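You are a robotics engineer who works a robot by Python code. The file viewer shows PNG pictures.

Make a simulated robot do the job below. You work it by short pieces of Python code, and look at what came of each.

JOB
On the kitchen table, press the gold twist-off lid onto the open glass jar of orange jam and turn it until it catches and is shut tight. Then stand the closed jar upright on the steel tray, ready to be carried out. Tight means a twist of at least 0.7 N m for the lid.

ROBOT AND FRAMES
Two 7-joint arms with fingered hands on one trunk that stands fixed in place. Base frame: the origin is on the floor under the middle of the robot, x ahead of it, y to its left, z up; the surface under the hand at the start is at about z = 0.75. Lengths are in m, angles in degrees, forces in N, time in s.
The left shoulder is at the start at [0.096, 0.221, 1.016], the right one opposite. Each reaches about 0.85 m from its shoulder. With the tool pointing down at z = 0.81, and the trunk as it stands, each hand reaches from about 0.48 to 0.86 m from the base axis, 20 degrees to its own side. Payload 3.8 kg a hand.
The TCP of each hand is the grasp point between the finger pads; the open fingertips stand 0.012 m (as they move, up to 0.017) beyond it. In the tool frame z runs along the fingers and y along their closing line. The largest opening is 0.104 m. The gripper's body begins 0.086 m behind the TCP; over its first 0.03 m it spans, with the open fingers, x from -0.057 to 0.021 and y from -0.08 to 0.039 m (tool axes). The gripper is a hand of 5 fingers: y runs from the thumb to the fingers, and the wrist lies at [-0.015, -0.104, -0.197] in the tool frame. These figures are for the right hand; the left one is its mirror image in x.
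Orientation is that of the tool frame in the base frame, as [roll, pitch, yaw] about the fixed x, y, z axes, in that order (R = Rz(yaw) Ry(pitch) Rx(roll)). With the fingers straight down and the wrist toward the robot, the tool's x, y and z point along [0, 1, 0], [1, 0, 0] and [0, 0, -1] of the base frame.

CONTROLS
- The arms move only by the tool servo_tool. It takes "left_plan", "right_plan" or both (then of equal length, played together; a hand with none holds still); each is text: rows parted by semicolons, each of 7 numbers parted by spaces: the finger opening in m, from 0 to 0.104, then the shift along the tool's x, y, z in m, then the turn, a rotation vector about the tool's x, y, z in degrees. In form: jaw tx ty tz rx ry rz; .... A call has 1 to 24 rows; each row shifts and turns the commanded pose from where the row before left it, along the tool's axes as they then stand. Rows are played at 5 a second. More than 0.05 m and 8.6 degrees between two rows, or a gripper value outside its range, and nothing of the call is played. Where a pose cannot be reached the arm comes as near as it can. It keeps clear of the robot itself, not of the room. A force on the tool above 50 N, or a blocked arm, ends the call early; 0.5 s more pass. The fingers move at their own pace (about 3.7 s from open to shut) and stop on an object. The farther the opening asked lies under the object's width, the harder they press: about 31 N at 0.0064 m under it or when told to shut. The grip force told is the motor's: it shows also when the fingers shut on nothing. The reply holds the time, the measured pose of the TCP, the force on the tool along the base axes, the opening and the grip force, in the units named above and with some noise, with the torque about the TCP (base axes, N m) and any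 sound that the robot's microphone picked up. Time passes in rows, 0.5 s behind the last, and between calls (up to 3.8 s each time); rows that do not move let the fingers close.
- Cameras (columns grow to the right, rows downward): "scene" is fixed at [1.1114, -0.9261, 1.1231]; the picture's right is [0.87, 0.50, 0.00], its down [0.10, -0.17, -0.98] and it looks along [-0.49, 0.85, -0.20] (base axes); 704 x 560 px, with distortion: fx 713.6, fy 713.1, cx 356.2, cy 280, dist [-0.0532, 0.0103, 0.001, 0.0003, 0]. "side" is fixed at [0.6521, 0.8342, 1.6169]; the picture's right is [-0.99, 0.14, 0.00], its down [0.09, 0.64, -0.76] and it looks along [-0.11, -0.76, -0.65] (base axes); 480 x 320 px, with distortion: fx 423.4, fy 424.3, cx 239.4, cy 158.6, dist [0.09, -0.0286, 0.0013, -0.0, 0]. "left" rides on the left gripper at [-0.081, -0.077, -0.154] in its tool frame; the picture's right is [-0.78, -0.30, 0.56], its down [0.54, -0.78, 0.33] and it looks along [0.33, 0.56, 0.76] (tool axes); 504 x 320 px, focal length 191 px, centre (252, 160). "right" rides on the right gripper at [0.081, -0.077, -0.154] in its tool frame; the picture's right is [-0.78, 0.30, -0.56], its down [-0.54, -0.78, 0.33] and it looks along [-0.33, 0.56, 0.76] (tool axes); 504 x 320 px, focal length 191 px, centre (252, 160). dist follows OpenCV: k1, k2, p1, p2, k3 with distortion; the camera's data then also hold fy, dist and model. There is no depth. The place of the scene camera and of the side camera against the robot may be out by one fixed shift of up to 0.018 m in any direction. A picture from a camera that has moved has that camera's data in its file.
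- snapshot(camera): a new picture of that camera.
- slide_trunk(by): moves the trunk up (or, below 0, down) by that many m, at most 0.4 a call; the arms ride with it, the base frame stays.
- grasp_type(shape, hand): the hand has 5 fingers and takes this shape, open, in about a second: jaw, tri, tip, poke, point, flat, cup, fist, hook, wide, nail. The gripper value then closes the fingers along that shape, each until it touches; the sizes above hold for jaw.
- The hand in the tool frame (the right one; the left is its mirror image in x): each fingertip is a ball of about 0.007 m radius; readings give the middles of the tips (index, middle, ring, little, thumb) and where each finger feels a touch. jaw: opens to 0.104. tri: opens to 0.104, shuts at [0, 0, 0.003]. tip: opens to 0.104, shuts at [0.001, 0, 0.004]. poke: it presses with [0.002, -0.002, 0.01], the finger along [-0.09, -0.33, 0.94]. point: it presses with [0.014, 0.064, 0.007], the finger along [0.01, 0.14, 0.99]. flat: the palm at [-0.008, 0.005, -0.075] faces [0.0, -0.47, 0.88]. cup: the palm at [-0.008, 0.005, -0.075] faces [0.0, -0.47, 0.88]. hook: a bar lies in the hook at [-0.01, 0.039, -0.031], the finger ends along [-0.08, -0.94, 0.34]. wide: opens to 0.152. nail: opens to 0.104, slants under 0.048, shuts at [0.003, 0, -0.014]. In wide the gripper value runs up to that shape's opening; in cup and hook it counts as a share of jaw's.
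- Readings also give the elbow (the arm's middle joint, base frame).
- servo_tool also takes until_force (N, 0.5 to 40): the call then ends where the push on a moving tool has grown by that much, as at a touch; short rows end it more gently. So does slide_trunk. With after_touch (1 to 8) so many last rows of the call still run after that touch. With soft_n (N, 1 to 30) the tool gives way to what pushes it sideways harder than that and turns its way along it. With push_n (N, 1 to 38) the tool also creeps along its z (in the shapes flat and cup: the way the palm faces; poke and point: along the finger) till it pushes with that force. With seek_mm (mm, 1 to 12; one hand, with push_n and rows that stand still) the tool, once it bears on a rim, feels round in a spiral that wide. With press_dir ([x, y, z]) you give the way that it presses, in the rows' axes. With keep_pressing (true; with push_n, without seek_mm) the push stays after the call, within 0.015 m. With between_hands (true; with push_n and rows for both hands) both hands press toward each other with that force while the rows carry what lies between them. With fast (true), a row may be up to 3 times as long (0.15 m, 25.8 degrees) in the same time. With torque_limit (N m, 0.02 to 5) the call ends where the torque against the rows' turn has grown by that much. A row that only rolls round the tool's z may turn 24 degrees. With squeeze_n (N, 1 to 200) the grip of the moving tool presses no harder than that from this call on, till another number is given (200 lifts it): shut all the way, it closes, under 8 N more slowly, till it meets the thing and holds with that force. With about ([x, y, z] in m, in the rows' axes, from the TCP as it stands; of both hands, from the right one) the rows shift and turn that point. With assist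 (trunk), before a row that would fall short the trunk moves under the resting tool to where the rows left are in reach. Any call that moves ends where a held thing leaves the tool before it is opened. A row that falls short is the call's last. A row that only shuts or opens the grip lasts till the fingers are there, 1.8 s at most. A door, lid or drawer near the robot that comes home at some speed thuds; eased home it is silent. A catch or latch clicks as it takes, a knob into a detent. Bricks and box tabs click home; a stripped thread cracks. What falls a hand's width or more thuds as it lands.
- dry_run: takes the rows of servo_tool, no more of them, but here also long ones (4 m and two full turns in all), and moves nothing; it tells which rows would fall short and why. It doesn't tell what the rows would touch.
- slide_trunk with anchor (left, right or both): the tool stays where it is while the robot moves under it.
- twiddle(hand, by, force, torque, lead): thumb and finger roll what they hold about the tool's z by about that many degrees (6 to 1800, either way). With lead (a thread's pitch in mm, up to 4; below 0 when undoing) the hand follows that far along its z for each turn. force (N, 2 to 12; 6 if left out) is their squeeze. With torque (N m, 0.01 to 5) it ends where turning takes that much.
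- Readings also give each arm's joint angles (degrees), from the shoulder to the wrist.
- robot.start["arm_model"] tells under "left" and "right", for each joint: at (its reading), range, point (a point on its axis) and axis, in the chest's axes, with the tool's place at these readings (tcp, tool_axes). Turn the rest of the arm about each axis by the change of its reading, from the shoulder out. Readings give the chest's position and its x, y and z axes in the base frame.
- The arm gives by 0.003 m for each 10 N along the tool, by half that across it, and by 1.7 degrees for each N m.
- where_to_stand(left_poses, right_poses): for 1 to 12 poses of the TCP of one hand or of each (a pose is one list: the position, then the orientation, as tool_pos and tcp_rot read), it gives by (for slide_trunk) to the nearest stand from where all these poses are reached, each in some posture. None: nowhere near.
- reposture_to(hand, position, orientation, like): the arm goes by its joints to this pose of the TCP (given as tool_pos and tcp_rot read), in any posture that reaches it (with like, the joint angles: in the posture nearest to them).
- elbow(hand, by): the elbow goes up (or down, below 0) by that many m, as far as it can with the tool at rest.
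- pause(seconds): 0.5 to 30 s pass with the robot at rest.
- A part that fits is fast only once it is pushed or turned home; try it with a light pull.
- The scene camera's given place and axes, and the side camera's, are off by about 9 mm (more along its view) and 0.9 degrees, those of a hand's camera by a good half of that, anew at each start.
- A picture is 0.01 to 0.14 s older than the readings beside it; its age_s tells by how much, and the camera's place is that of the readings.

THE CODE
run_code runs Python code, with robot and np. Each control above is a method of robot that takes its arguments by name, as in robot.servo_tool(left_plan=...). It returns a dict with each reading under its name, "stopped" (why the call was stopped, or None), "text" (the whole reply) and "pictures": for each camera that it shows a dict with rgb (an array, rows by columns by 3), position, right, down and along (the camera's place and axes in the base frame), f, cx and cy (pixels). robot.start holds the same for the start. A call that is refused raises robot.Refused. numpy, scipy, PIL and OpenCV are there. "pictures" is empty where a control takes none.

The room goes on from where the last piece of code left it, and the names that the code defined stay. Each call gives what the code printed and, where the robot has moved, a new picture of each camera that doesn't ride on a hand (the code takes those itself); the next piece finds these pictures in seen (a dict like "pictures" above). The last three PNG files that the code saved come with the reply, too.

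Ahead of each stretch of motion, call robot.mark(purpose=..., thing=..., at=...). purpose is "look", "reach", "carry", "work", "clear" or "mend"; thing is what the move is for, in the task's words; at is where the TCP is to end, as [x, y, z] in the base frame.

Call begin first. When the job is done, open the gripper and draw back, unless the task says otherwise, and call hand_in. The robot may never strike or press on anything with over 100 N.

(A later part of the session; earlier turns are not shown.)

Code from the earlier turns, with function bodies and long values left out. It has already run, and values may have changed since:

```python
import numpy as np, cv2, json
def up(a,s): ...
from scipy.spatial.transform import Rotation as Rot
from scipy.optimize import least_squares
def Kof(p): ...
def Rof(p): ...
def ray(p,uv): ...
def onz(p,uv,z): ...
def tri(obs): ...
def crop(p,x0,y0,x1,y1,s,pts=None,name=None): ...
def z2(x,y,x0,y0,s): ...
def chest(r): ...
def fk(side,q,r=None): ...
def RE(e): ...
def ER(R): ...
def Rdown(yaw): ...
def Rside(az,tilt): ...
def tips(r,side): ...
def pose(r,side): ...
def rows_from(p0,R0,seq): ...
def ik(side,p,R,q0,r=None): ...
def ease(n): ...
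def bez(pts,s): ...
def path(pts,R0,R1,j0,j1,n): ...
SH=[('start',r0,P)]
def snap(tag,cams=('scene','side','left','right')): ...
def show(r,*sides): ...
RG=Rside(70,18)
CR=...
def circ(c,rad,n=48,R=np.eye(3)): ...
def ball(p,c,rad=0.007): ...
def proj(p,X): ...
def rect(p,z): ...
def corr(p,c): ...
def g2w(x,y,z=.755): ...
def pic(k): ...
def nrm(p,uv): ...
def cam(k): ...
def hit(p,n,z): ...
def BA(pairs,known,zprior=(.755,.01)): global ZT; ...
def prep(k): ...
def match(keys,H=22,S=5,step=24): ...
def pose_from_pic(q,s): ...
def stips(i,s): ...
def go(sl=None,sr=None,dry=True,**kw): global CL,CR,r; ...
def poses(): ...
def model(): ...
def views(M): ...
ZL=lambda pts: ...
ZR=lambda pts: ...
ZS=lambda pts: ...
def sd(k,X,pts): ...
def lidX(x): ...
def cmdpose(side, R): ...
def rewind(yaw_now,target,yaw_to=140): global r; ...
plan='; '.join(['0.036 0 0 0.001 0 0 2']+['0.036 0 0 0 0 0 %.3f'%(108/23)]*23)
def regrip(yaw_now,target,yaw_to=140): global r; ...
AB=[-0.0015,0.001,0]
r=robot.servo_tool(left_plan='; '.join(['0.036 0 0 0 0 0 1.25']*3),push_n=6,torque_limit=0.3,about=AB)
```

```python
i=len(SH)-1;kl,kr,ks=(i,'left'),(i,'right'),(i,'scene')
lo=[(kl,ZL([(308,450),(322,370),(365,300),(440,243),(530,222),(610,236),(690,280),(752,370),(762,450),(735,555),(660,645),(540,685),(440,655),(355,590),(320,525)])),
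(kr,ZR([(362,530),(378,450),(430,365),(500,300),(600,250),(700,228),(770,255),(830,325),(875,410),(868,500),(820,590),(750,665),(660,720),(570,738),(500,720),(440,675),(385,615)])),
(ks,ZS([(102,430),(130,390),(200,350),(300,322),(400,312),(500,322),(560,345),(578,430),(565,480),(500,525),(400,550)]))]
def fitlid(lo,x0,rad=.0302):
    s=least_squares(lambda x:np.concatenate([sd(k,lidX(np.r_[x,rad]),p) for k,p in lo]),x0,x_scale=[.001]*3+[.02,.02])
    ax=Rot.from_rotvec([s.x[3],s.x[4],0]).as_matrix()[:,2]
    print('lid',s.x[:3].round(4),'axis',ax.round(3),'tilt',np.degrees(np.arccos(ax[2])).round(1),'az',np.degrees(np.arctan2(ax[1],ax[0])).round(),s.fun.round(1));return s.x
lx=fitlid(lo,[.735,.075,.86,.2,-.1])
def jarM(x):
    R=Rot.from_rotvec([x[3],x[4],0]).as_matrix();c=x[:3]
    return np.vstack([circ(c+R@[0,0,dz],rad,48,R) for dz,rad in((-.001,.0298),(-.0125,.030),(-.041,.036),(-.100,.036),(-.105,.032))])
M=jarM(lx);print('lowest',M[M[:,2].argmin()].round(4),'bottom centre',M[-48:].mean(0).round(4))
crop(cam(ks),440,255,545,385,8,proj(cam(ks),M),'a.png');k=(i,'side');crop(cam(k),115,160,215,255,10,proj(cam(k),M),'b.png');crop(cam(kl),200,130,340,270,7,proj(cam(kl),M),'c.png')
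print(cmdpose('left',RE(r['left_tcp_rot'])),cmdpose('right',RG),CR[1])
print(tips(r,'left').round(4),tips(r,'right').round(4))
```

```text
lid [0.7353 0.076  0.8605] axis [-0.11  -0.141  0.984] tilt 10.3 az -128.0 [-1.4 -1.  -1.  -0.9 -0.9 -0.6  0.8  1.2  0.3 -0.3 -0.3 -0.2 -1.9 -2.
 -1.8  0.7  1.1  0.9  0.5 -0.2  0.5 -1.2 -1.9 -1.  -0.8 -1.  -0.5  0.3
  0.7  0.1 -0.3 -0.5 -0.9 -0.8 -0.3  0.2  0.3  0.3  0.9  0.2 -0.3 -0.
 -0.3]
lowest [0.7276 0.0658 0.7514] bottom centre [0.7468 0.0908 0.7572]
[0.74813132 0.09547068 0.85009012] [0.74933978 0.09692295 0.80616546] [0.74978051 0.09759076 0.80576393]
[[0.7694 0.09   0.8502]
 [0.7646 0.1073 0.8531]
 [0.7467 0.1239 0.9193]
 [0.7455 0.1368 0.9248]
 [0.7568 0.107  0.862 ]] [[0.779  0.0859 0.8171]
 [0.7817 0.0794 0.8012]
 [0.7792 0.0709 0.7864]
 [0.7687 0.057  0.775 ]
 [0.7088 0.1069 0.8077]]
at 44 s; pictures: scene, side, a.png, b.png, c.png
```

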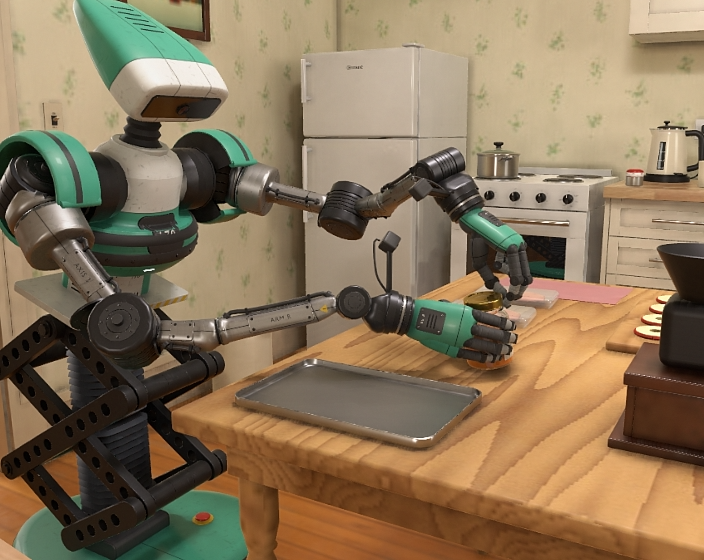

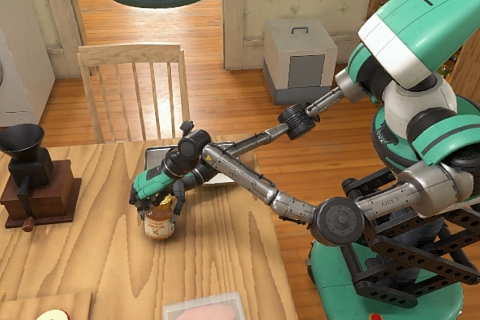

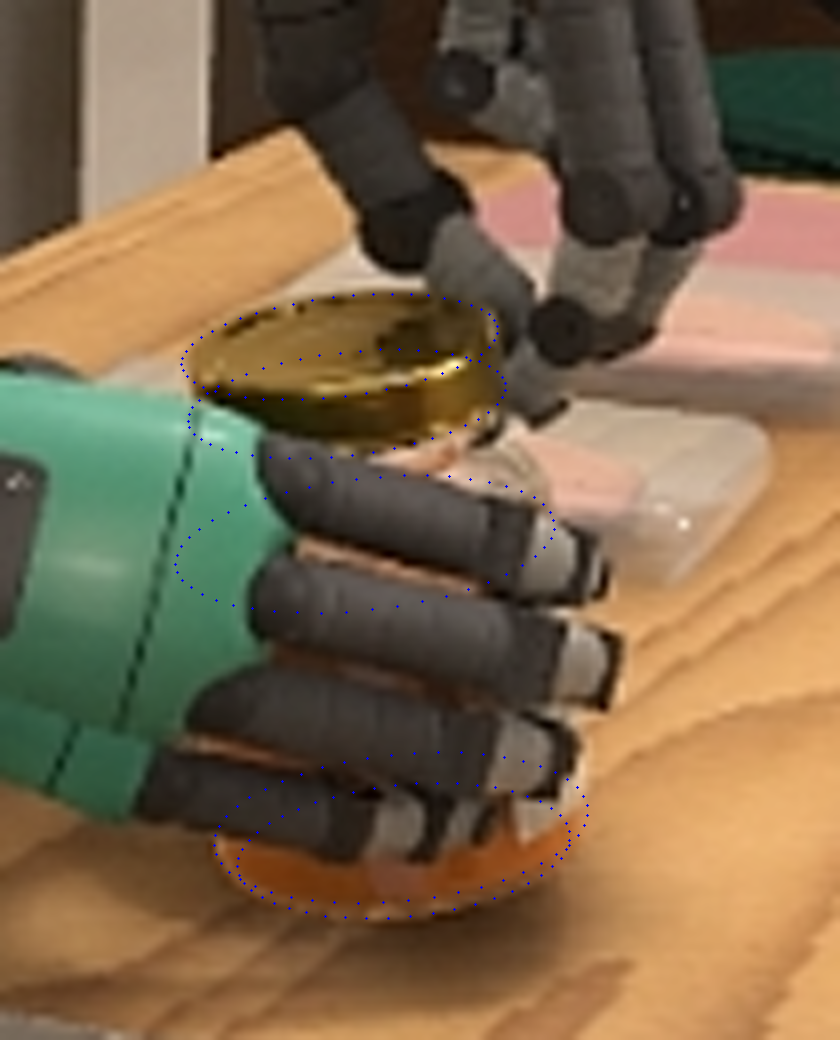

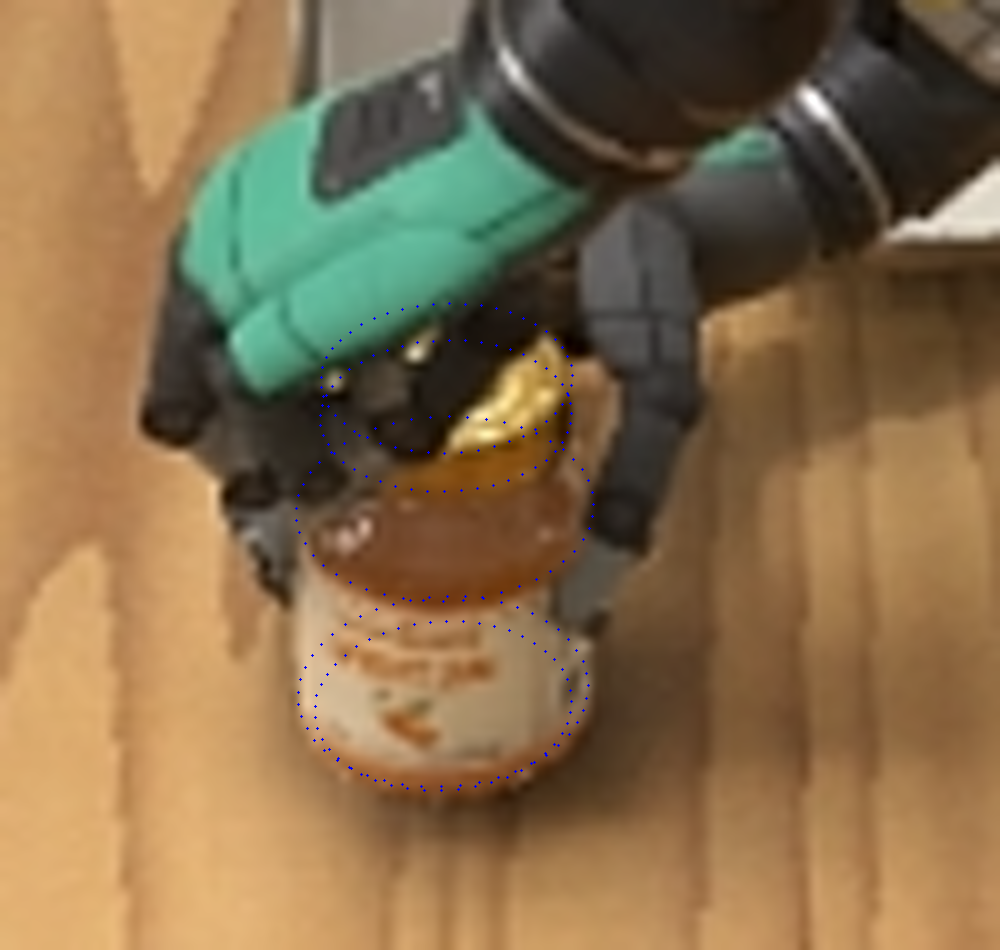

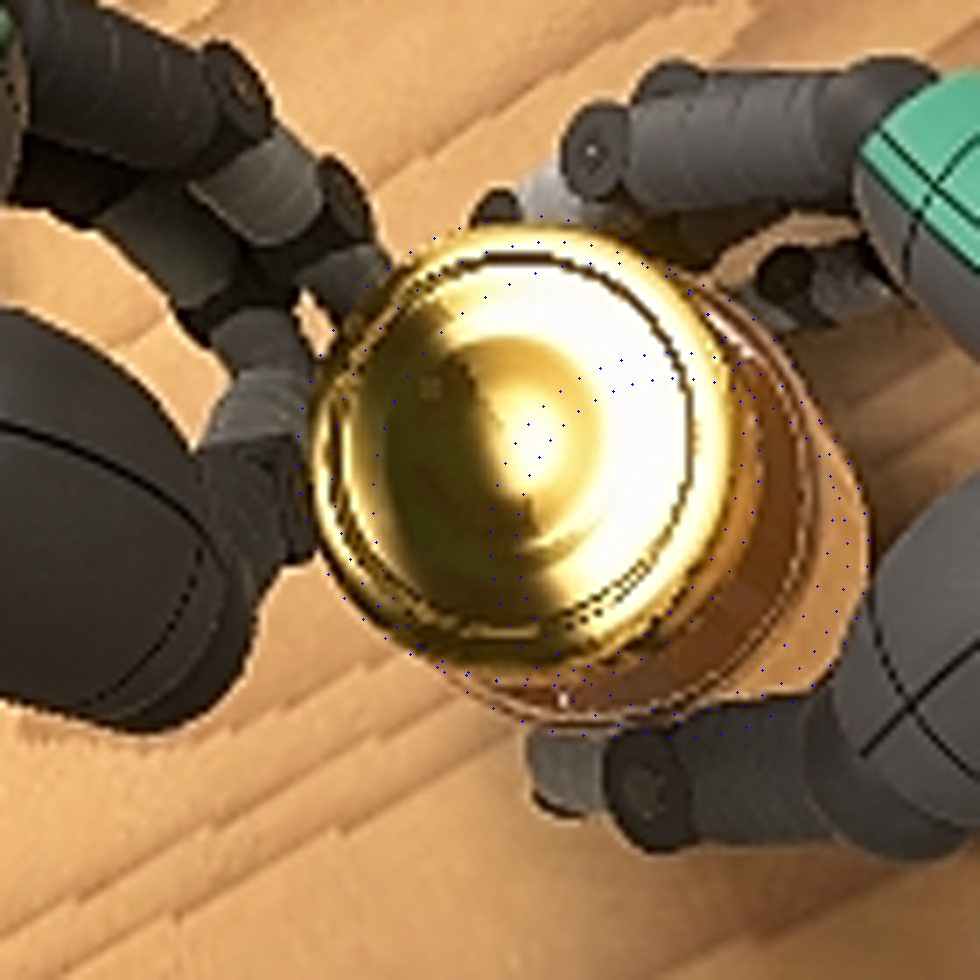

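```python
Rl=RE([179.3,0.1,86.5]);CL=(0.036,np.array([0.7481,0.0955,0.8501]),Rl)
sl=path([CL[1],CL[1]+[0.014,0.032,0.004],[0.762,0.128,0.878],[0.752,0.106,0.886]],Rl,Rdown(100),None,0.076,9);sl+=sl[-1:]
robot.mark(purpose='mend',thing='gold twist-off lid',at=[0.752,0.106,0.886])
go(sl);show(r,'left','right');D=snap('off');poses()
def views2(M):
    i=len(SH)-1
    k=(i,'scene');crop(cam(k),440,255,545,385,8,proj(cam(k),M),'a.png')
    k=(i,'right');crop(cam(k),150,105,300,245,7,proj(cam(k),M),'b.png')
    k=(i,'left');crop(cam(k),220,130,360,270,7,proj(cam(k),M),'c.png')
views2(jarM(np.array([0.7467,0.094,0.8575,0,0])))
```

```text
t 46.5 stopped None
left_tool_pos: [0.7503, 0.1072, 0.8865]
left_tcp_rot: [-179.7, -0.6, 99.4]
left_wrist_force: [1.1, -0.6, 0.4]
left_wrist_torque: [-0.02, 0.03, 0.0]
left_gripper_width: 0.0758
left_gripper_force: 0.0
left_shape: tri
left_fingertips: [[-0.0095, 0.0453, 0.0044], [0.0091, 0.0447, 0.0045], [0.0249, -0.0069, -0.0559], [0.0365, -0.0084, -0.0616], [-0.001, -0.0464, 0.0026]]
left_joint angles: [95.8, 13.4, -52.7, 59.7, 34.9, -85.6, 41.6]
left_elbow: [0.3856, 0.2642, 0.9753]
right_tool_pos: [0.7492, 0.0972, 0.8082]
right_tcp_rot: [-179.1, -71.3, 69.3]
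right_wrist_force: [-3.0, 1.7, 3.9]
right_wrist_torque: [-0.13, 0.28, -0.11]
right_gripper_width: 0.0537
right_gripper_force: 26.7
right_shape: jaw
right_fingertips: [[0.0068, 0.0331, 0.0039], [-0.0094, 0.0369, 0.0044], [-0.0268, 0.039, 0.0], [-0.042, 0.0352, -0.0123], [-0.0029, -0.0393, 0.0023]]
right_touch: [[0.0059, 0.029, 0.0025], [-0.011, 0.0326, 0.0018], [-0.0276, 0.035, 0.0012], [-0.0409, 0.0322, -0.0095], [-0.0026, -0.0346, -0.0024]]
right_joint angles: [63.0, 7.2, -44.8, 69.8, 19.3, -26.0, 94.5]
right_elbow: [0.3177, -0.2386, 0.8255]
left joints allow a turn about the tool's z of: [70.0, -40.0]
chest position: [0.058, 0.0012, 1.0276]
left [0.7515 0.1081 0.8867] [-179.7   -0.5   99.4]
right [0.7489 0.098  0.8093] [-179.1  -71.2   68.9]
at 47 s; pictures: scene, side, a.png, b.png, c.png
```

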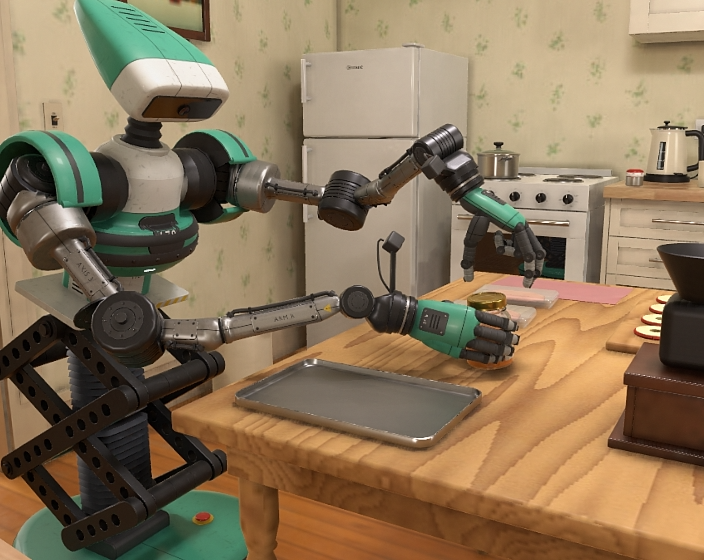

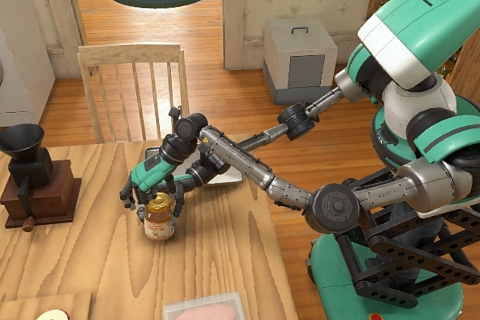

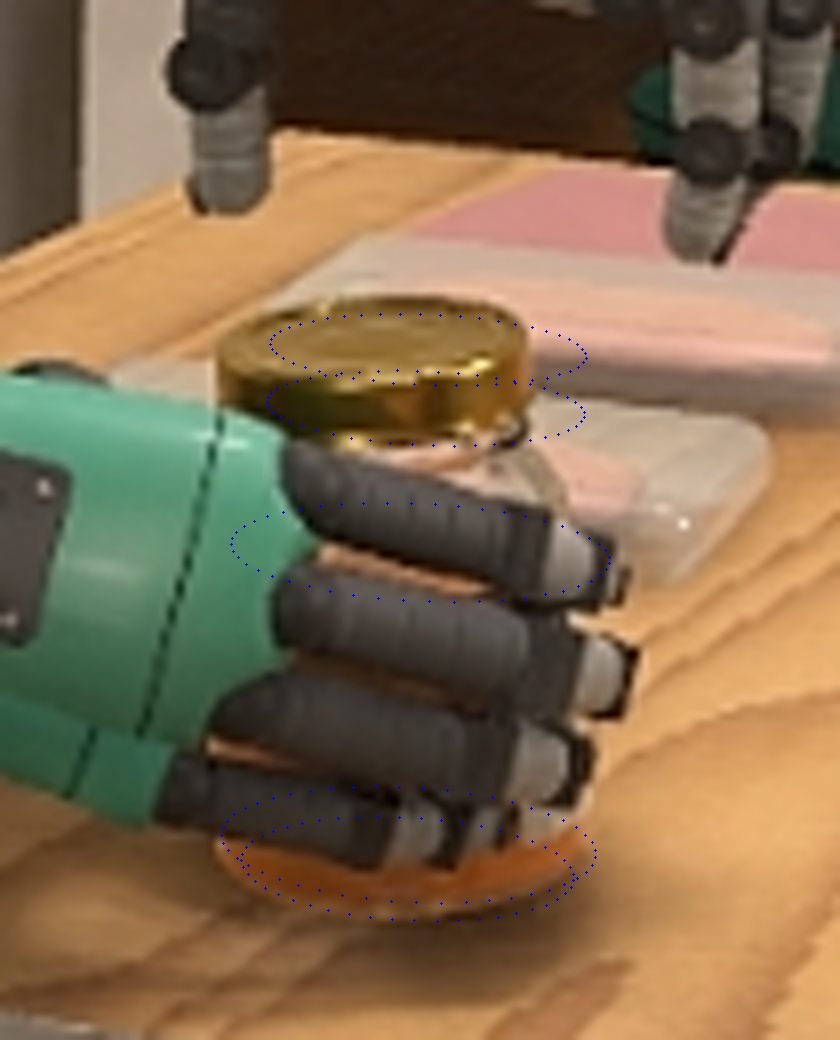

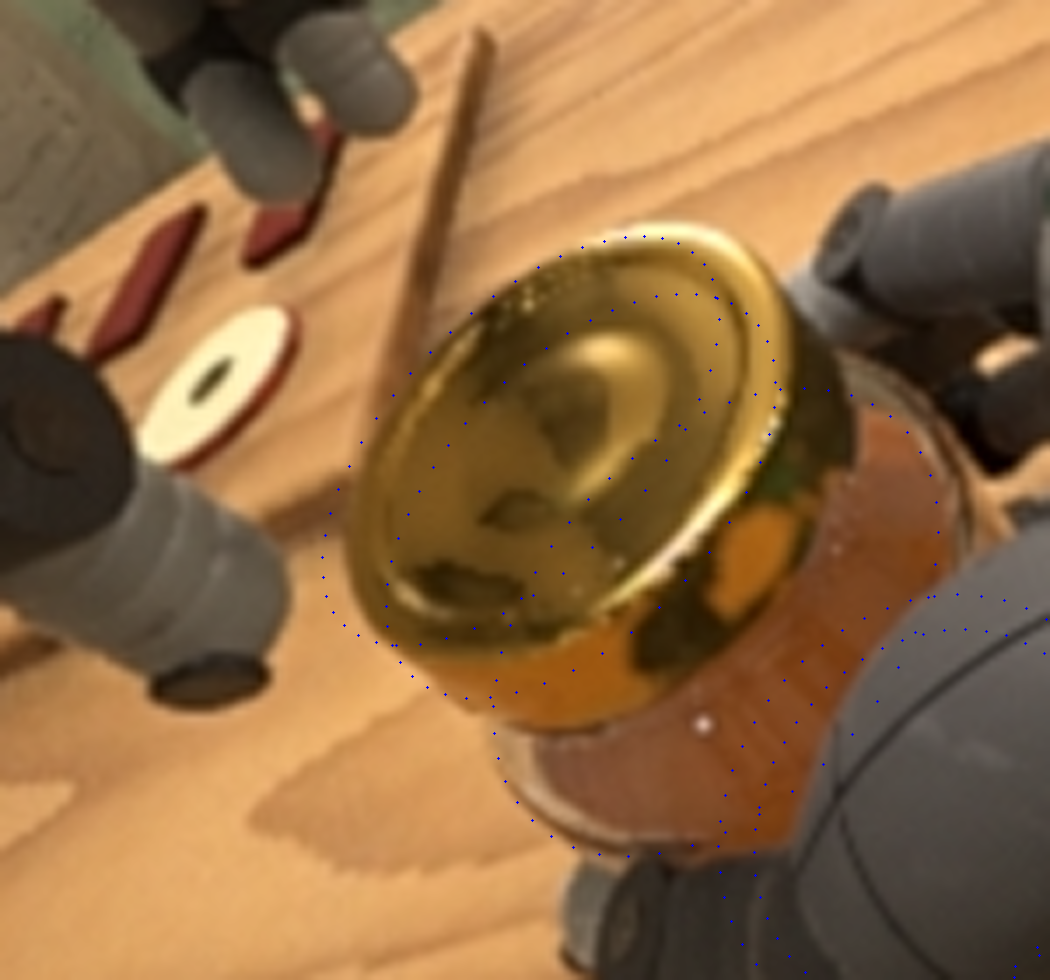

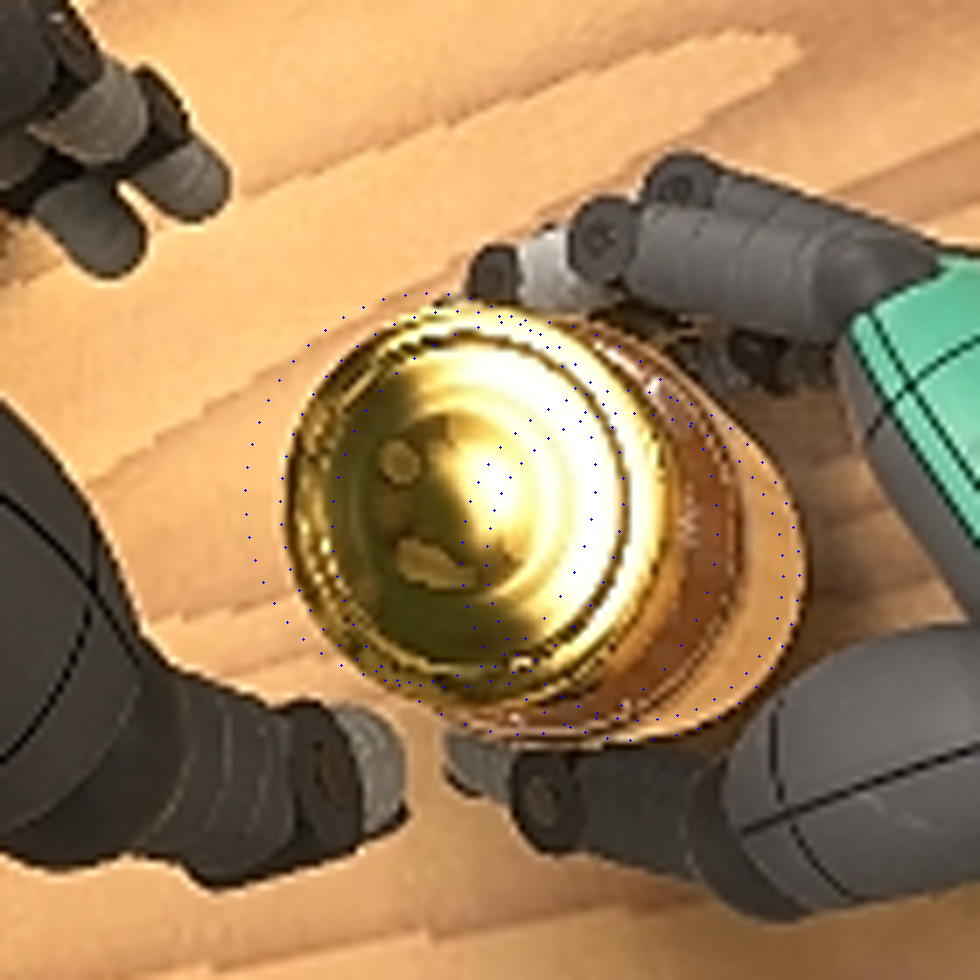

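```python
g3=np.array(CR[1])+[-0.0008,-0.0025,0]
robot.mark(purpose='mend',thing='glass jar of orange jam',at=list(map(float,g3)))
go(sr=[(0.080,CR[1],RG),(0.080,g3,RG),(0.080,g3,RG)]);show(r,'right');D=snap('settled');poses()
views2(jarM(np.array([0.7467,0.091,0.8575,0,0])))
```

```text
t 48.6 stopped None
right_tool_pos: [0.748, 0.0942, 0.8057]
right_tcp_rot: [-179.1, -71.3, 69.3]
right_wrist_force: [-0.4, -0.5, 0.0]
right_wrist_torque: [0.01, -0.02, -0.02]
right_gripper_width: 0.0801
right_gripper_force: 0.0
right_shape: jaw
right_fingertips: [[0.0061, 0.0476, 0.0038], [-0.0105, 0.0472, 0.0044], [-0.0283, 0.0479, -0.0001], [-0.042, 0.0485, -0.0144], [0.0001, -0.0482, 0.0034]]
right_joint angles: [62.5, 7.7, -44.7, 70.4, 19.6, -25.8, 94.2]
right_elbow: [0.3183, -0.2386, 0.8245]
right joints allow a turn about the tool's z of: [90.0, -70.0]
chest position: [0.0585, 0.0007, 1.0279]
left [0.7517 0.1068 0.8855] [-179.7   -0.5   99.4]
right [0.7494 0.094  0.8069] [-178.9  -71.3   68.8]
at 49 s; pictures: scene, side, a.png, b.png, c.png
```

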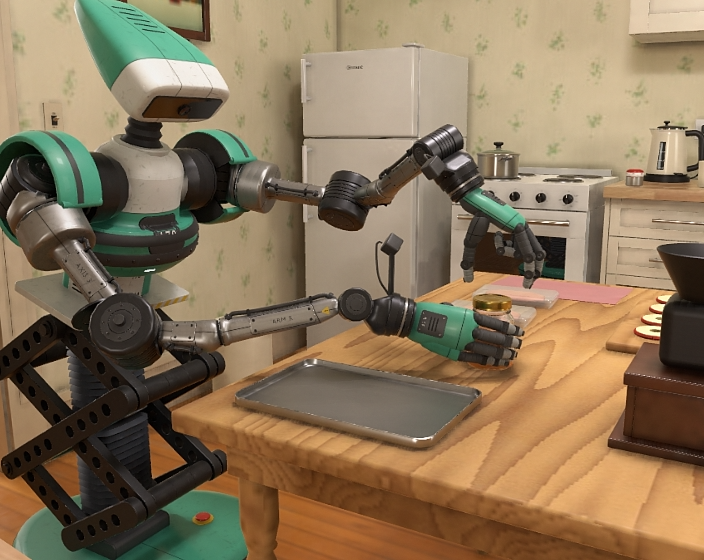

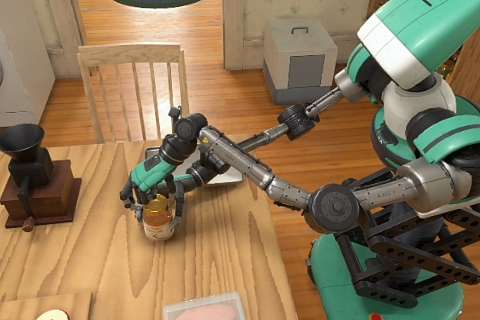

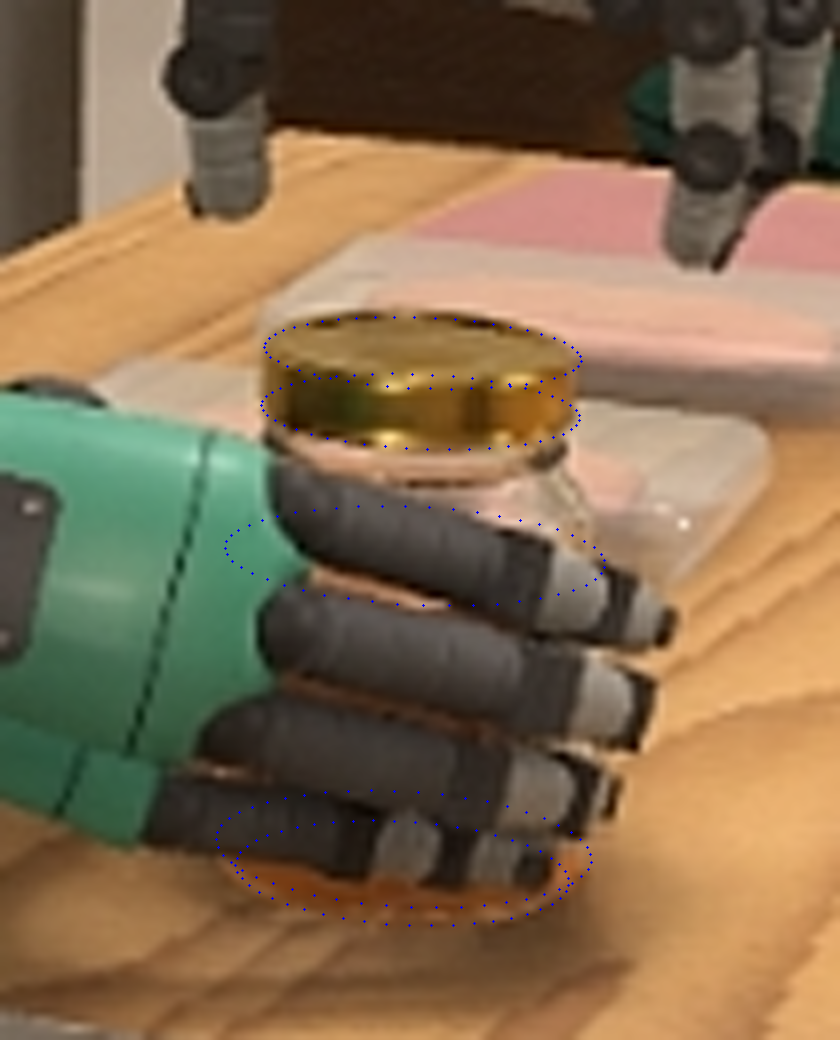

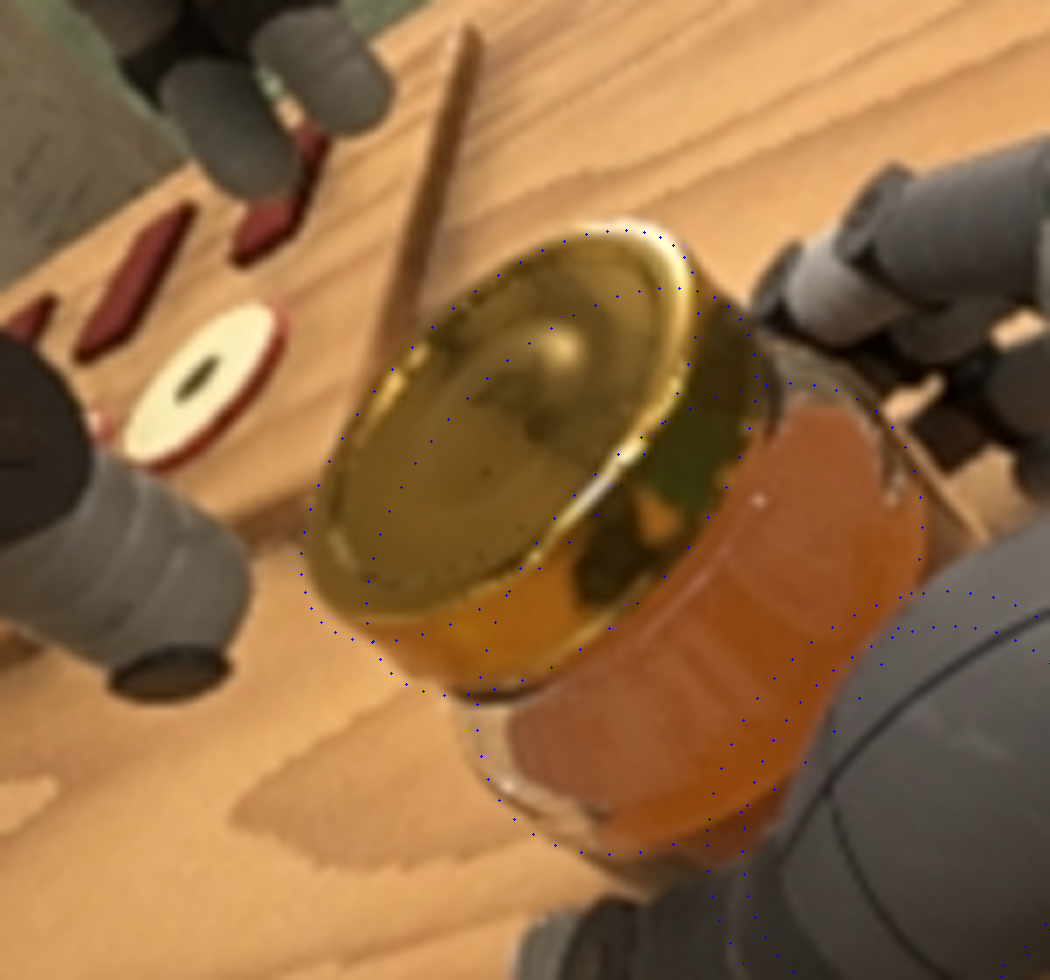

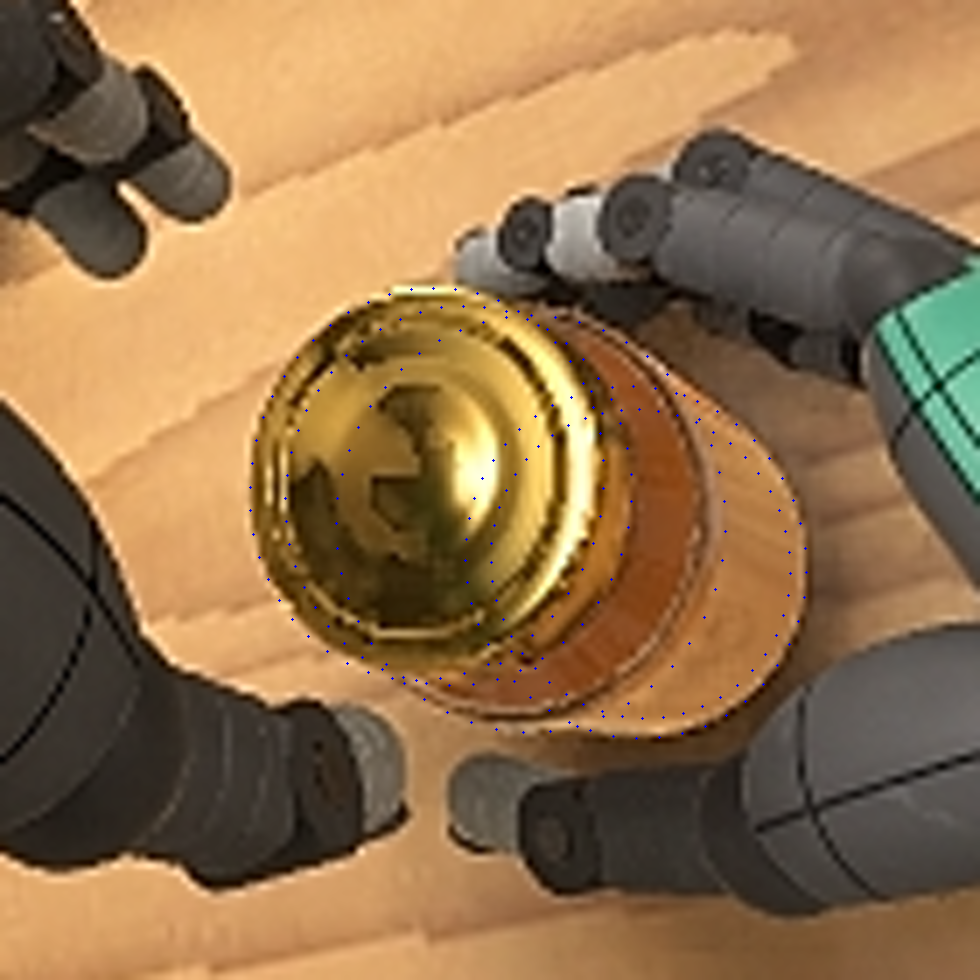

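```python
J=np.array([0.7473,0.0903])
CL=(0.076,np.array([0.7517,0.1066,0.8857]),RE([-179.7,-0.5,99.4]))
t=np.array([0.7478,0.0894,0.8555])
sl=path([CL[1],[t[0],t[1],0.884],[t[0],t[1],0.872],t],CL[2],Rdown(100),None,0.076,8)
sl=sl[:-1]+[(0.070,t,Rdown(100))]*2+[(0.036,t,Rdown(100))]
g4=np.array(CR[1])+[-0.0003,0.0003,0]
sr=[(0.048,g4,RG)]*len(sl)
robot.mark(purpose='mend',thing='gold twist-off lid',at=list(map(float,t)))
go(sl,sr);show(r,'left','right');D=snap('regrip');poses();views(None)
```

```text
t 52.7 stopped None
left_tool_pos: [0.748, 0.0875, 0.8545]
left_tcp_rot: [-179.8, 0.2, 100.2]
left_wrist_force: [-1.3, -0.2, 0.3]
left_mean force: [-0.64, 0.24, 0.08]
left_wrist_torque: [0.0, -0.06, -0.01]
left_gripper_width: 0.0446
left_gripper_force: 31.5
left_shape: tri
left_fingertips: [[-0.0092, 0.0321, 0.004], [0.0091, 0.0328, 0.0038], [0.0254, -0.0058, -0.0656], [0.0376, -0.0057, -0.0711], [0.0001, -0.0352, 0.0027]]
left_touch: [[-0.008, 0.0288, 0.004], [0.0068, 0.0292, 0.0039], -, -, [-0.0005, -0.0309, 0.0021]]
left_joint angles: [92.5, 12.4, -53.6, 61.1, 32.6, -84.0, 45.2]
left_elbow: [0.3811, 0.2614, 0.9559]
right_tool_pos: [0.7485, 0.0942, 0.806]
right_tcp_rot: [-179.7, -71.4, 69.6]
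right_wrist_force: [-0.2, -0.6, 2.4]
right_mean force: [-0.73, 0.31, 0.83]
right_wrist_torque: [-0.07, 0.06, -0.03]
right_gripper_width: 0.0559
right_gripper_force: 30.9
right_shape: jaw
right_fingertips: [[0.0058, 0.0375, 0.0037], [-0.0106, 0.0404, 0.0043], [-0.028, 0.0379, -0.0003], [-0.0432, 0.035, -0.0119], [-0.0002, -0.038, 0.0026]]
right_touch: [[0.0061, 0.0338, 0.0019], [-0.0116, 0.0348, 0.003], [-0.0267, 0.0346, 0.0005], [-0.0409, 0.0316, -0.0097], [0.0002, -0.0343, -0.0014]]
right_joint angles: [62.4, 7.6, -44.6, 70.3, 19.4, -25.7, 94.3]
right_elbow: [0.3187, -0.2401, 0.8247]
left joints allow a turn about the tool's z of: [70.0, -40.0]
right joints allow a turn about the tool's z of: [90.0, -70.0]
chest position: [0.0586, 0.0008, 1.0278]
left [0.7486 0.0889 0.8529] [-179.8    0.2  100.2]
right [0.7491 0.0955 0.8062] [-179.4  -71.4   69.2]
at 53 s; pictures: scene, side, a.png, b.png, c.png
```

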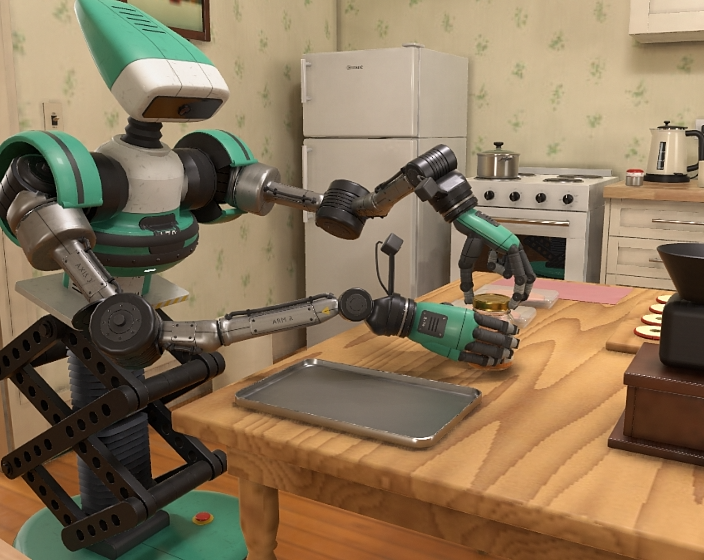

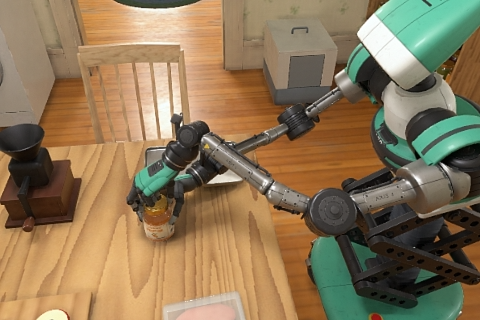

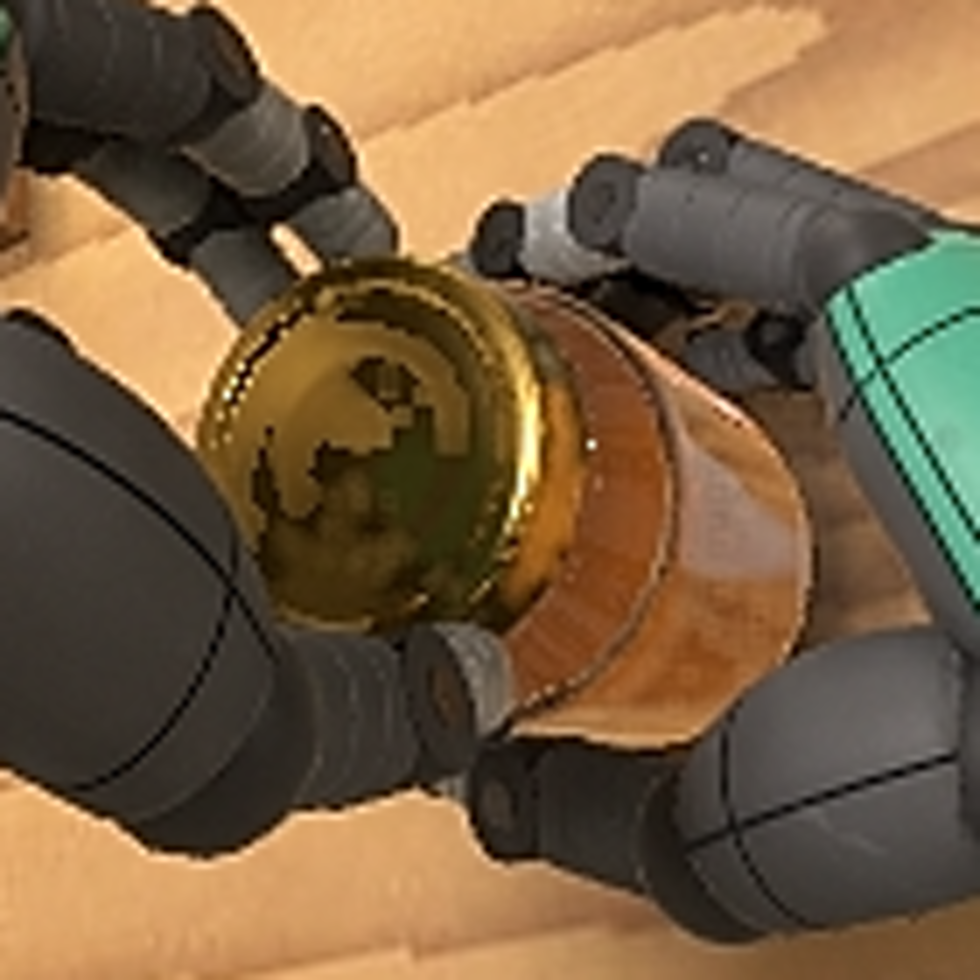

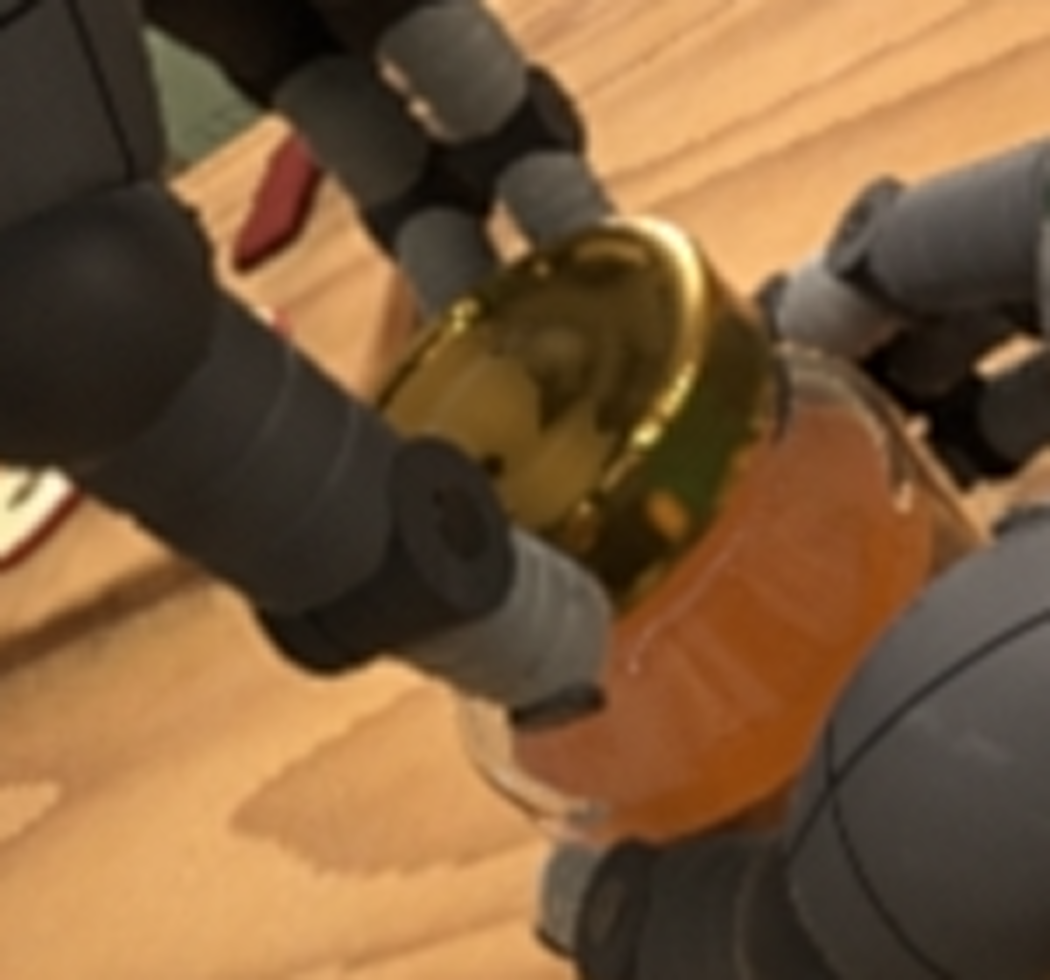

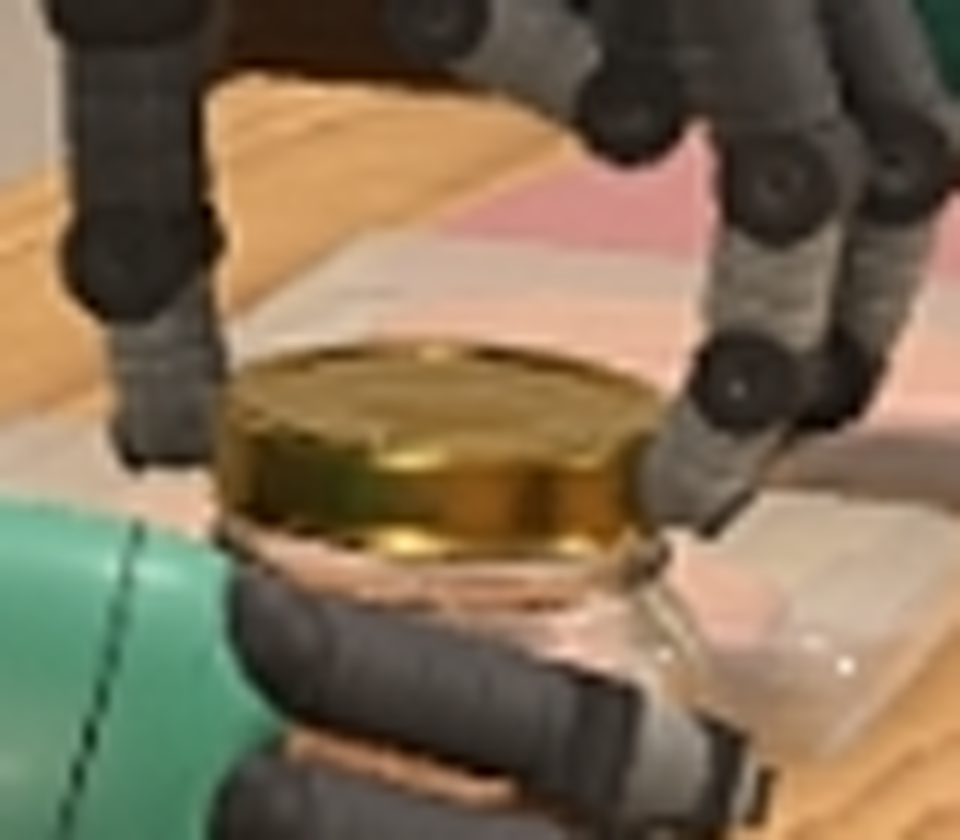

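```python
robot.mark(purpose='work',thing='gold twist-off lid',at=list(map(float,t)))
r=robot.servo_tool(left_plan='; '.join(['0.036 0 0 0 0 0 1.5']*3+['0.036 0 0 0 0 0 1']*10),torque_limit=0.76,about=[0.0005,-0.001,0]);show(r,'left','right')
D=snap('check');poses();views(None)
ok=(r['stopped'] and 'torque' in r['stopped']) or r['left_wrist_torque'][2]>0.74
if ok:
    r=robot.servo_tool(left_plan='0.05 0 0 0 0 0 -1.5; 0.05 0 0 0 0 0 -1; 0.078 0 0 0 0 0 0');show(r,'left','right')
    D=snap('released');poses();views(None)
```

```text
t 57.7 stopped stopped in row 13 (left hand): the torque grew by the amount asked; the commanded pose is now the measured one
left_tool_pos: [0.7483, 0.0867, 0.8551]
left_tcp_rot: [179.8, 0.0, 88.9]
left_wrist_force: [0.2, -2.6, -0.4]
left_wrist_torque: [0.0, -0.05, 0.71]
left_gripper_width: 0.044
left_gripper_force: 30.9
left_shape: tri
left_fingertips: [[-0.0094, 0.0324, 0.0041], [0.0091, 0.0328, 0.0038], [0.0252, -0.004, -0.0653], [0.0376, -0.0057, -0.0711], [0.0009, -0.0346, 0.0039]]
left_touch: [[-0.0087, 0.0274, 0.0039], [0.0088, 0.029, 0.0038], -, -, [0.0006, -0.0305, 0.0022]]
left_joint angles: [91.1, 14.5, -51.8, 62.8, 37.4, -79.6, 33.8]
left_elbow: [0.3799, 0.2717, 0.9524]
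right_tool_pos: [0.751, 0.0942, 0.8052]
right_tcp_rot: [179.6, -70.9, 67.8]
right_wrist_force: [-0.9, 2.3, 0.9]
right_wrist_torque: [-0.12, 0.0, -0.66]
right_gripper_width: 0.0548
right_gripper_force: 31.0
right_shape: jaw
right_fingertips: [[0.0058, 0.0375, 0.0037], [-0.0107, 0.0398, 0.0036], [-0.0267, 0.0381, -0.0004], [-0.0415, 0.0334, -0.0128], [0.0004, -0.0379, 0.003]]
right_touch: [[0.006, 0.0326, 0.0026], [-0.0111, 0.0351, 0.0021], [-0.0275, 0.0351, 0.0015], [-0.0412, 0.0306, -0.0088], [-0.0001, -0.0341, -0.0042]]
right_joint angles: [60.5, 5.4, -41.8, 71.0, 12.8, -27.8, 96.6]
right_elbow: [0.3113, -0.2302, 0.814]
left joints allow a turn about the tool's z of: [60.0, -60.0]
chest position: [0.0587, 0.0009, 1.0279]
stopped in row 13 (left hand): the torque grew by the amount asked; the commanded pose is now the measured one
left [0.7493 0.0889 0.8539] [1.798e+02 1.000e-01 8.900e+01]
right [0.7508 0.0935 0.807 ] [179.7 -71.1  67.6]
t 59.4 stopped None
left_tool_pos: [0.748, 0.0869, 0.8566]
left_tcp_rot: [179.6, 0.0, 90.2]
left_wrist_force: [-0.1, 0.6, -0.3]
left_wrist_torque: [0.0, 0.03, 0.01]
left_gripper_width: 0.0779
left_gripper_force: 0.1
left_shape: tri
left_fingertips: [[-0.0077, 0.046, 0.0045], [0.0092, 0.0455, 0.0035], [0.0253, -0.0075, -0.0566], [0.0357, -0.0087, -0.0614], [0.0011, -0.0473, 0.0034]]
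left_joint angles: [91.2, 14.4, -51.8, 62.9, 36.6, -80.1, 35.2]
left_elbow: [0.378, 0.2688, 0.9515]
right_tool_pos: [0.749, 0.0935, 0.8069]
right_tcp_rot: [-179.7, -71.0, 68.3]
right_wrist_force: [-1.4, 0.1, 0.8]
right_wrist_torque: [-0.06, 0.16, -0.05]
right_gripper_width: 0.0548
right_gripper_force: 30.9
right_shape: jaw
right_fingertips: [[0.0058, 0.0375, 0.0037], [-0.0109, 0.04, 0.0041], [-0.0267, 0.0381, -0.0004], [-0.0423, 0.0355, -0.0113], [-0.0009, -0.0379, 0.0029]]
right_touch: [[0.0062, 0.0336, 0.0021], [-0.0107, 0.0352, 0.0028], [-0.0273, 0.0349, 0.0009], [-0.041, 0.0307, -0.0084], [-0.0012, -0.0348, -0.0022]]
right_joint angles: [61.5, 6.4, -43.1, 70.6, 16.0, -27.0, 95.5]
right_elbow: [0.315, -0.2324, 0.8189]
left joints allow a turn about the tool's z of: [60.0, -50.0]
chest position: [0.0583, 0.0008, 1.0279]
left [0.748  0.0883 0.8543] [179.6   0.2  90.3]
right [0.7495 0.0959 0.8066] [-179.1  -71.1   67.7]
at 59 s; pictures: scene, side, a.png, b.png, c.png
```

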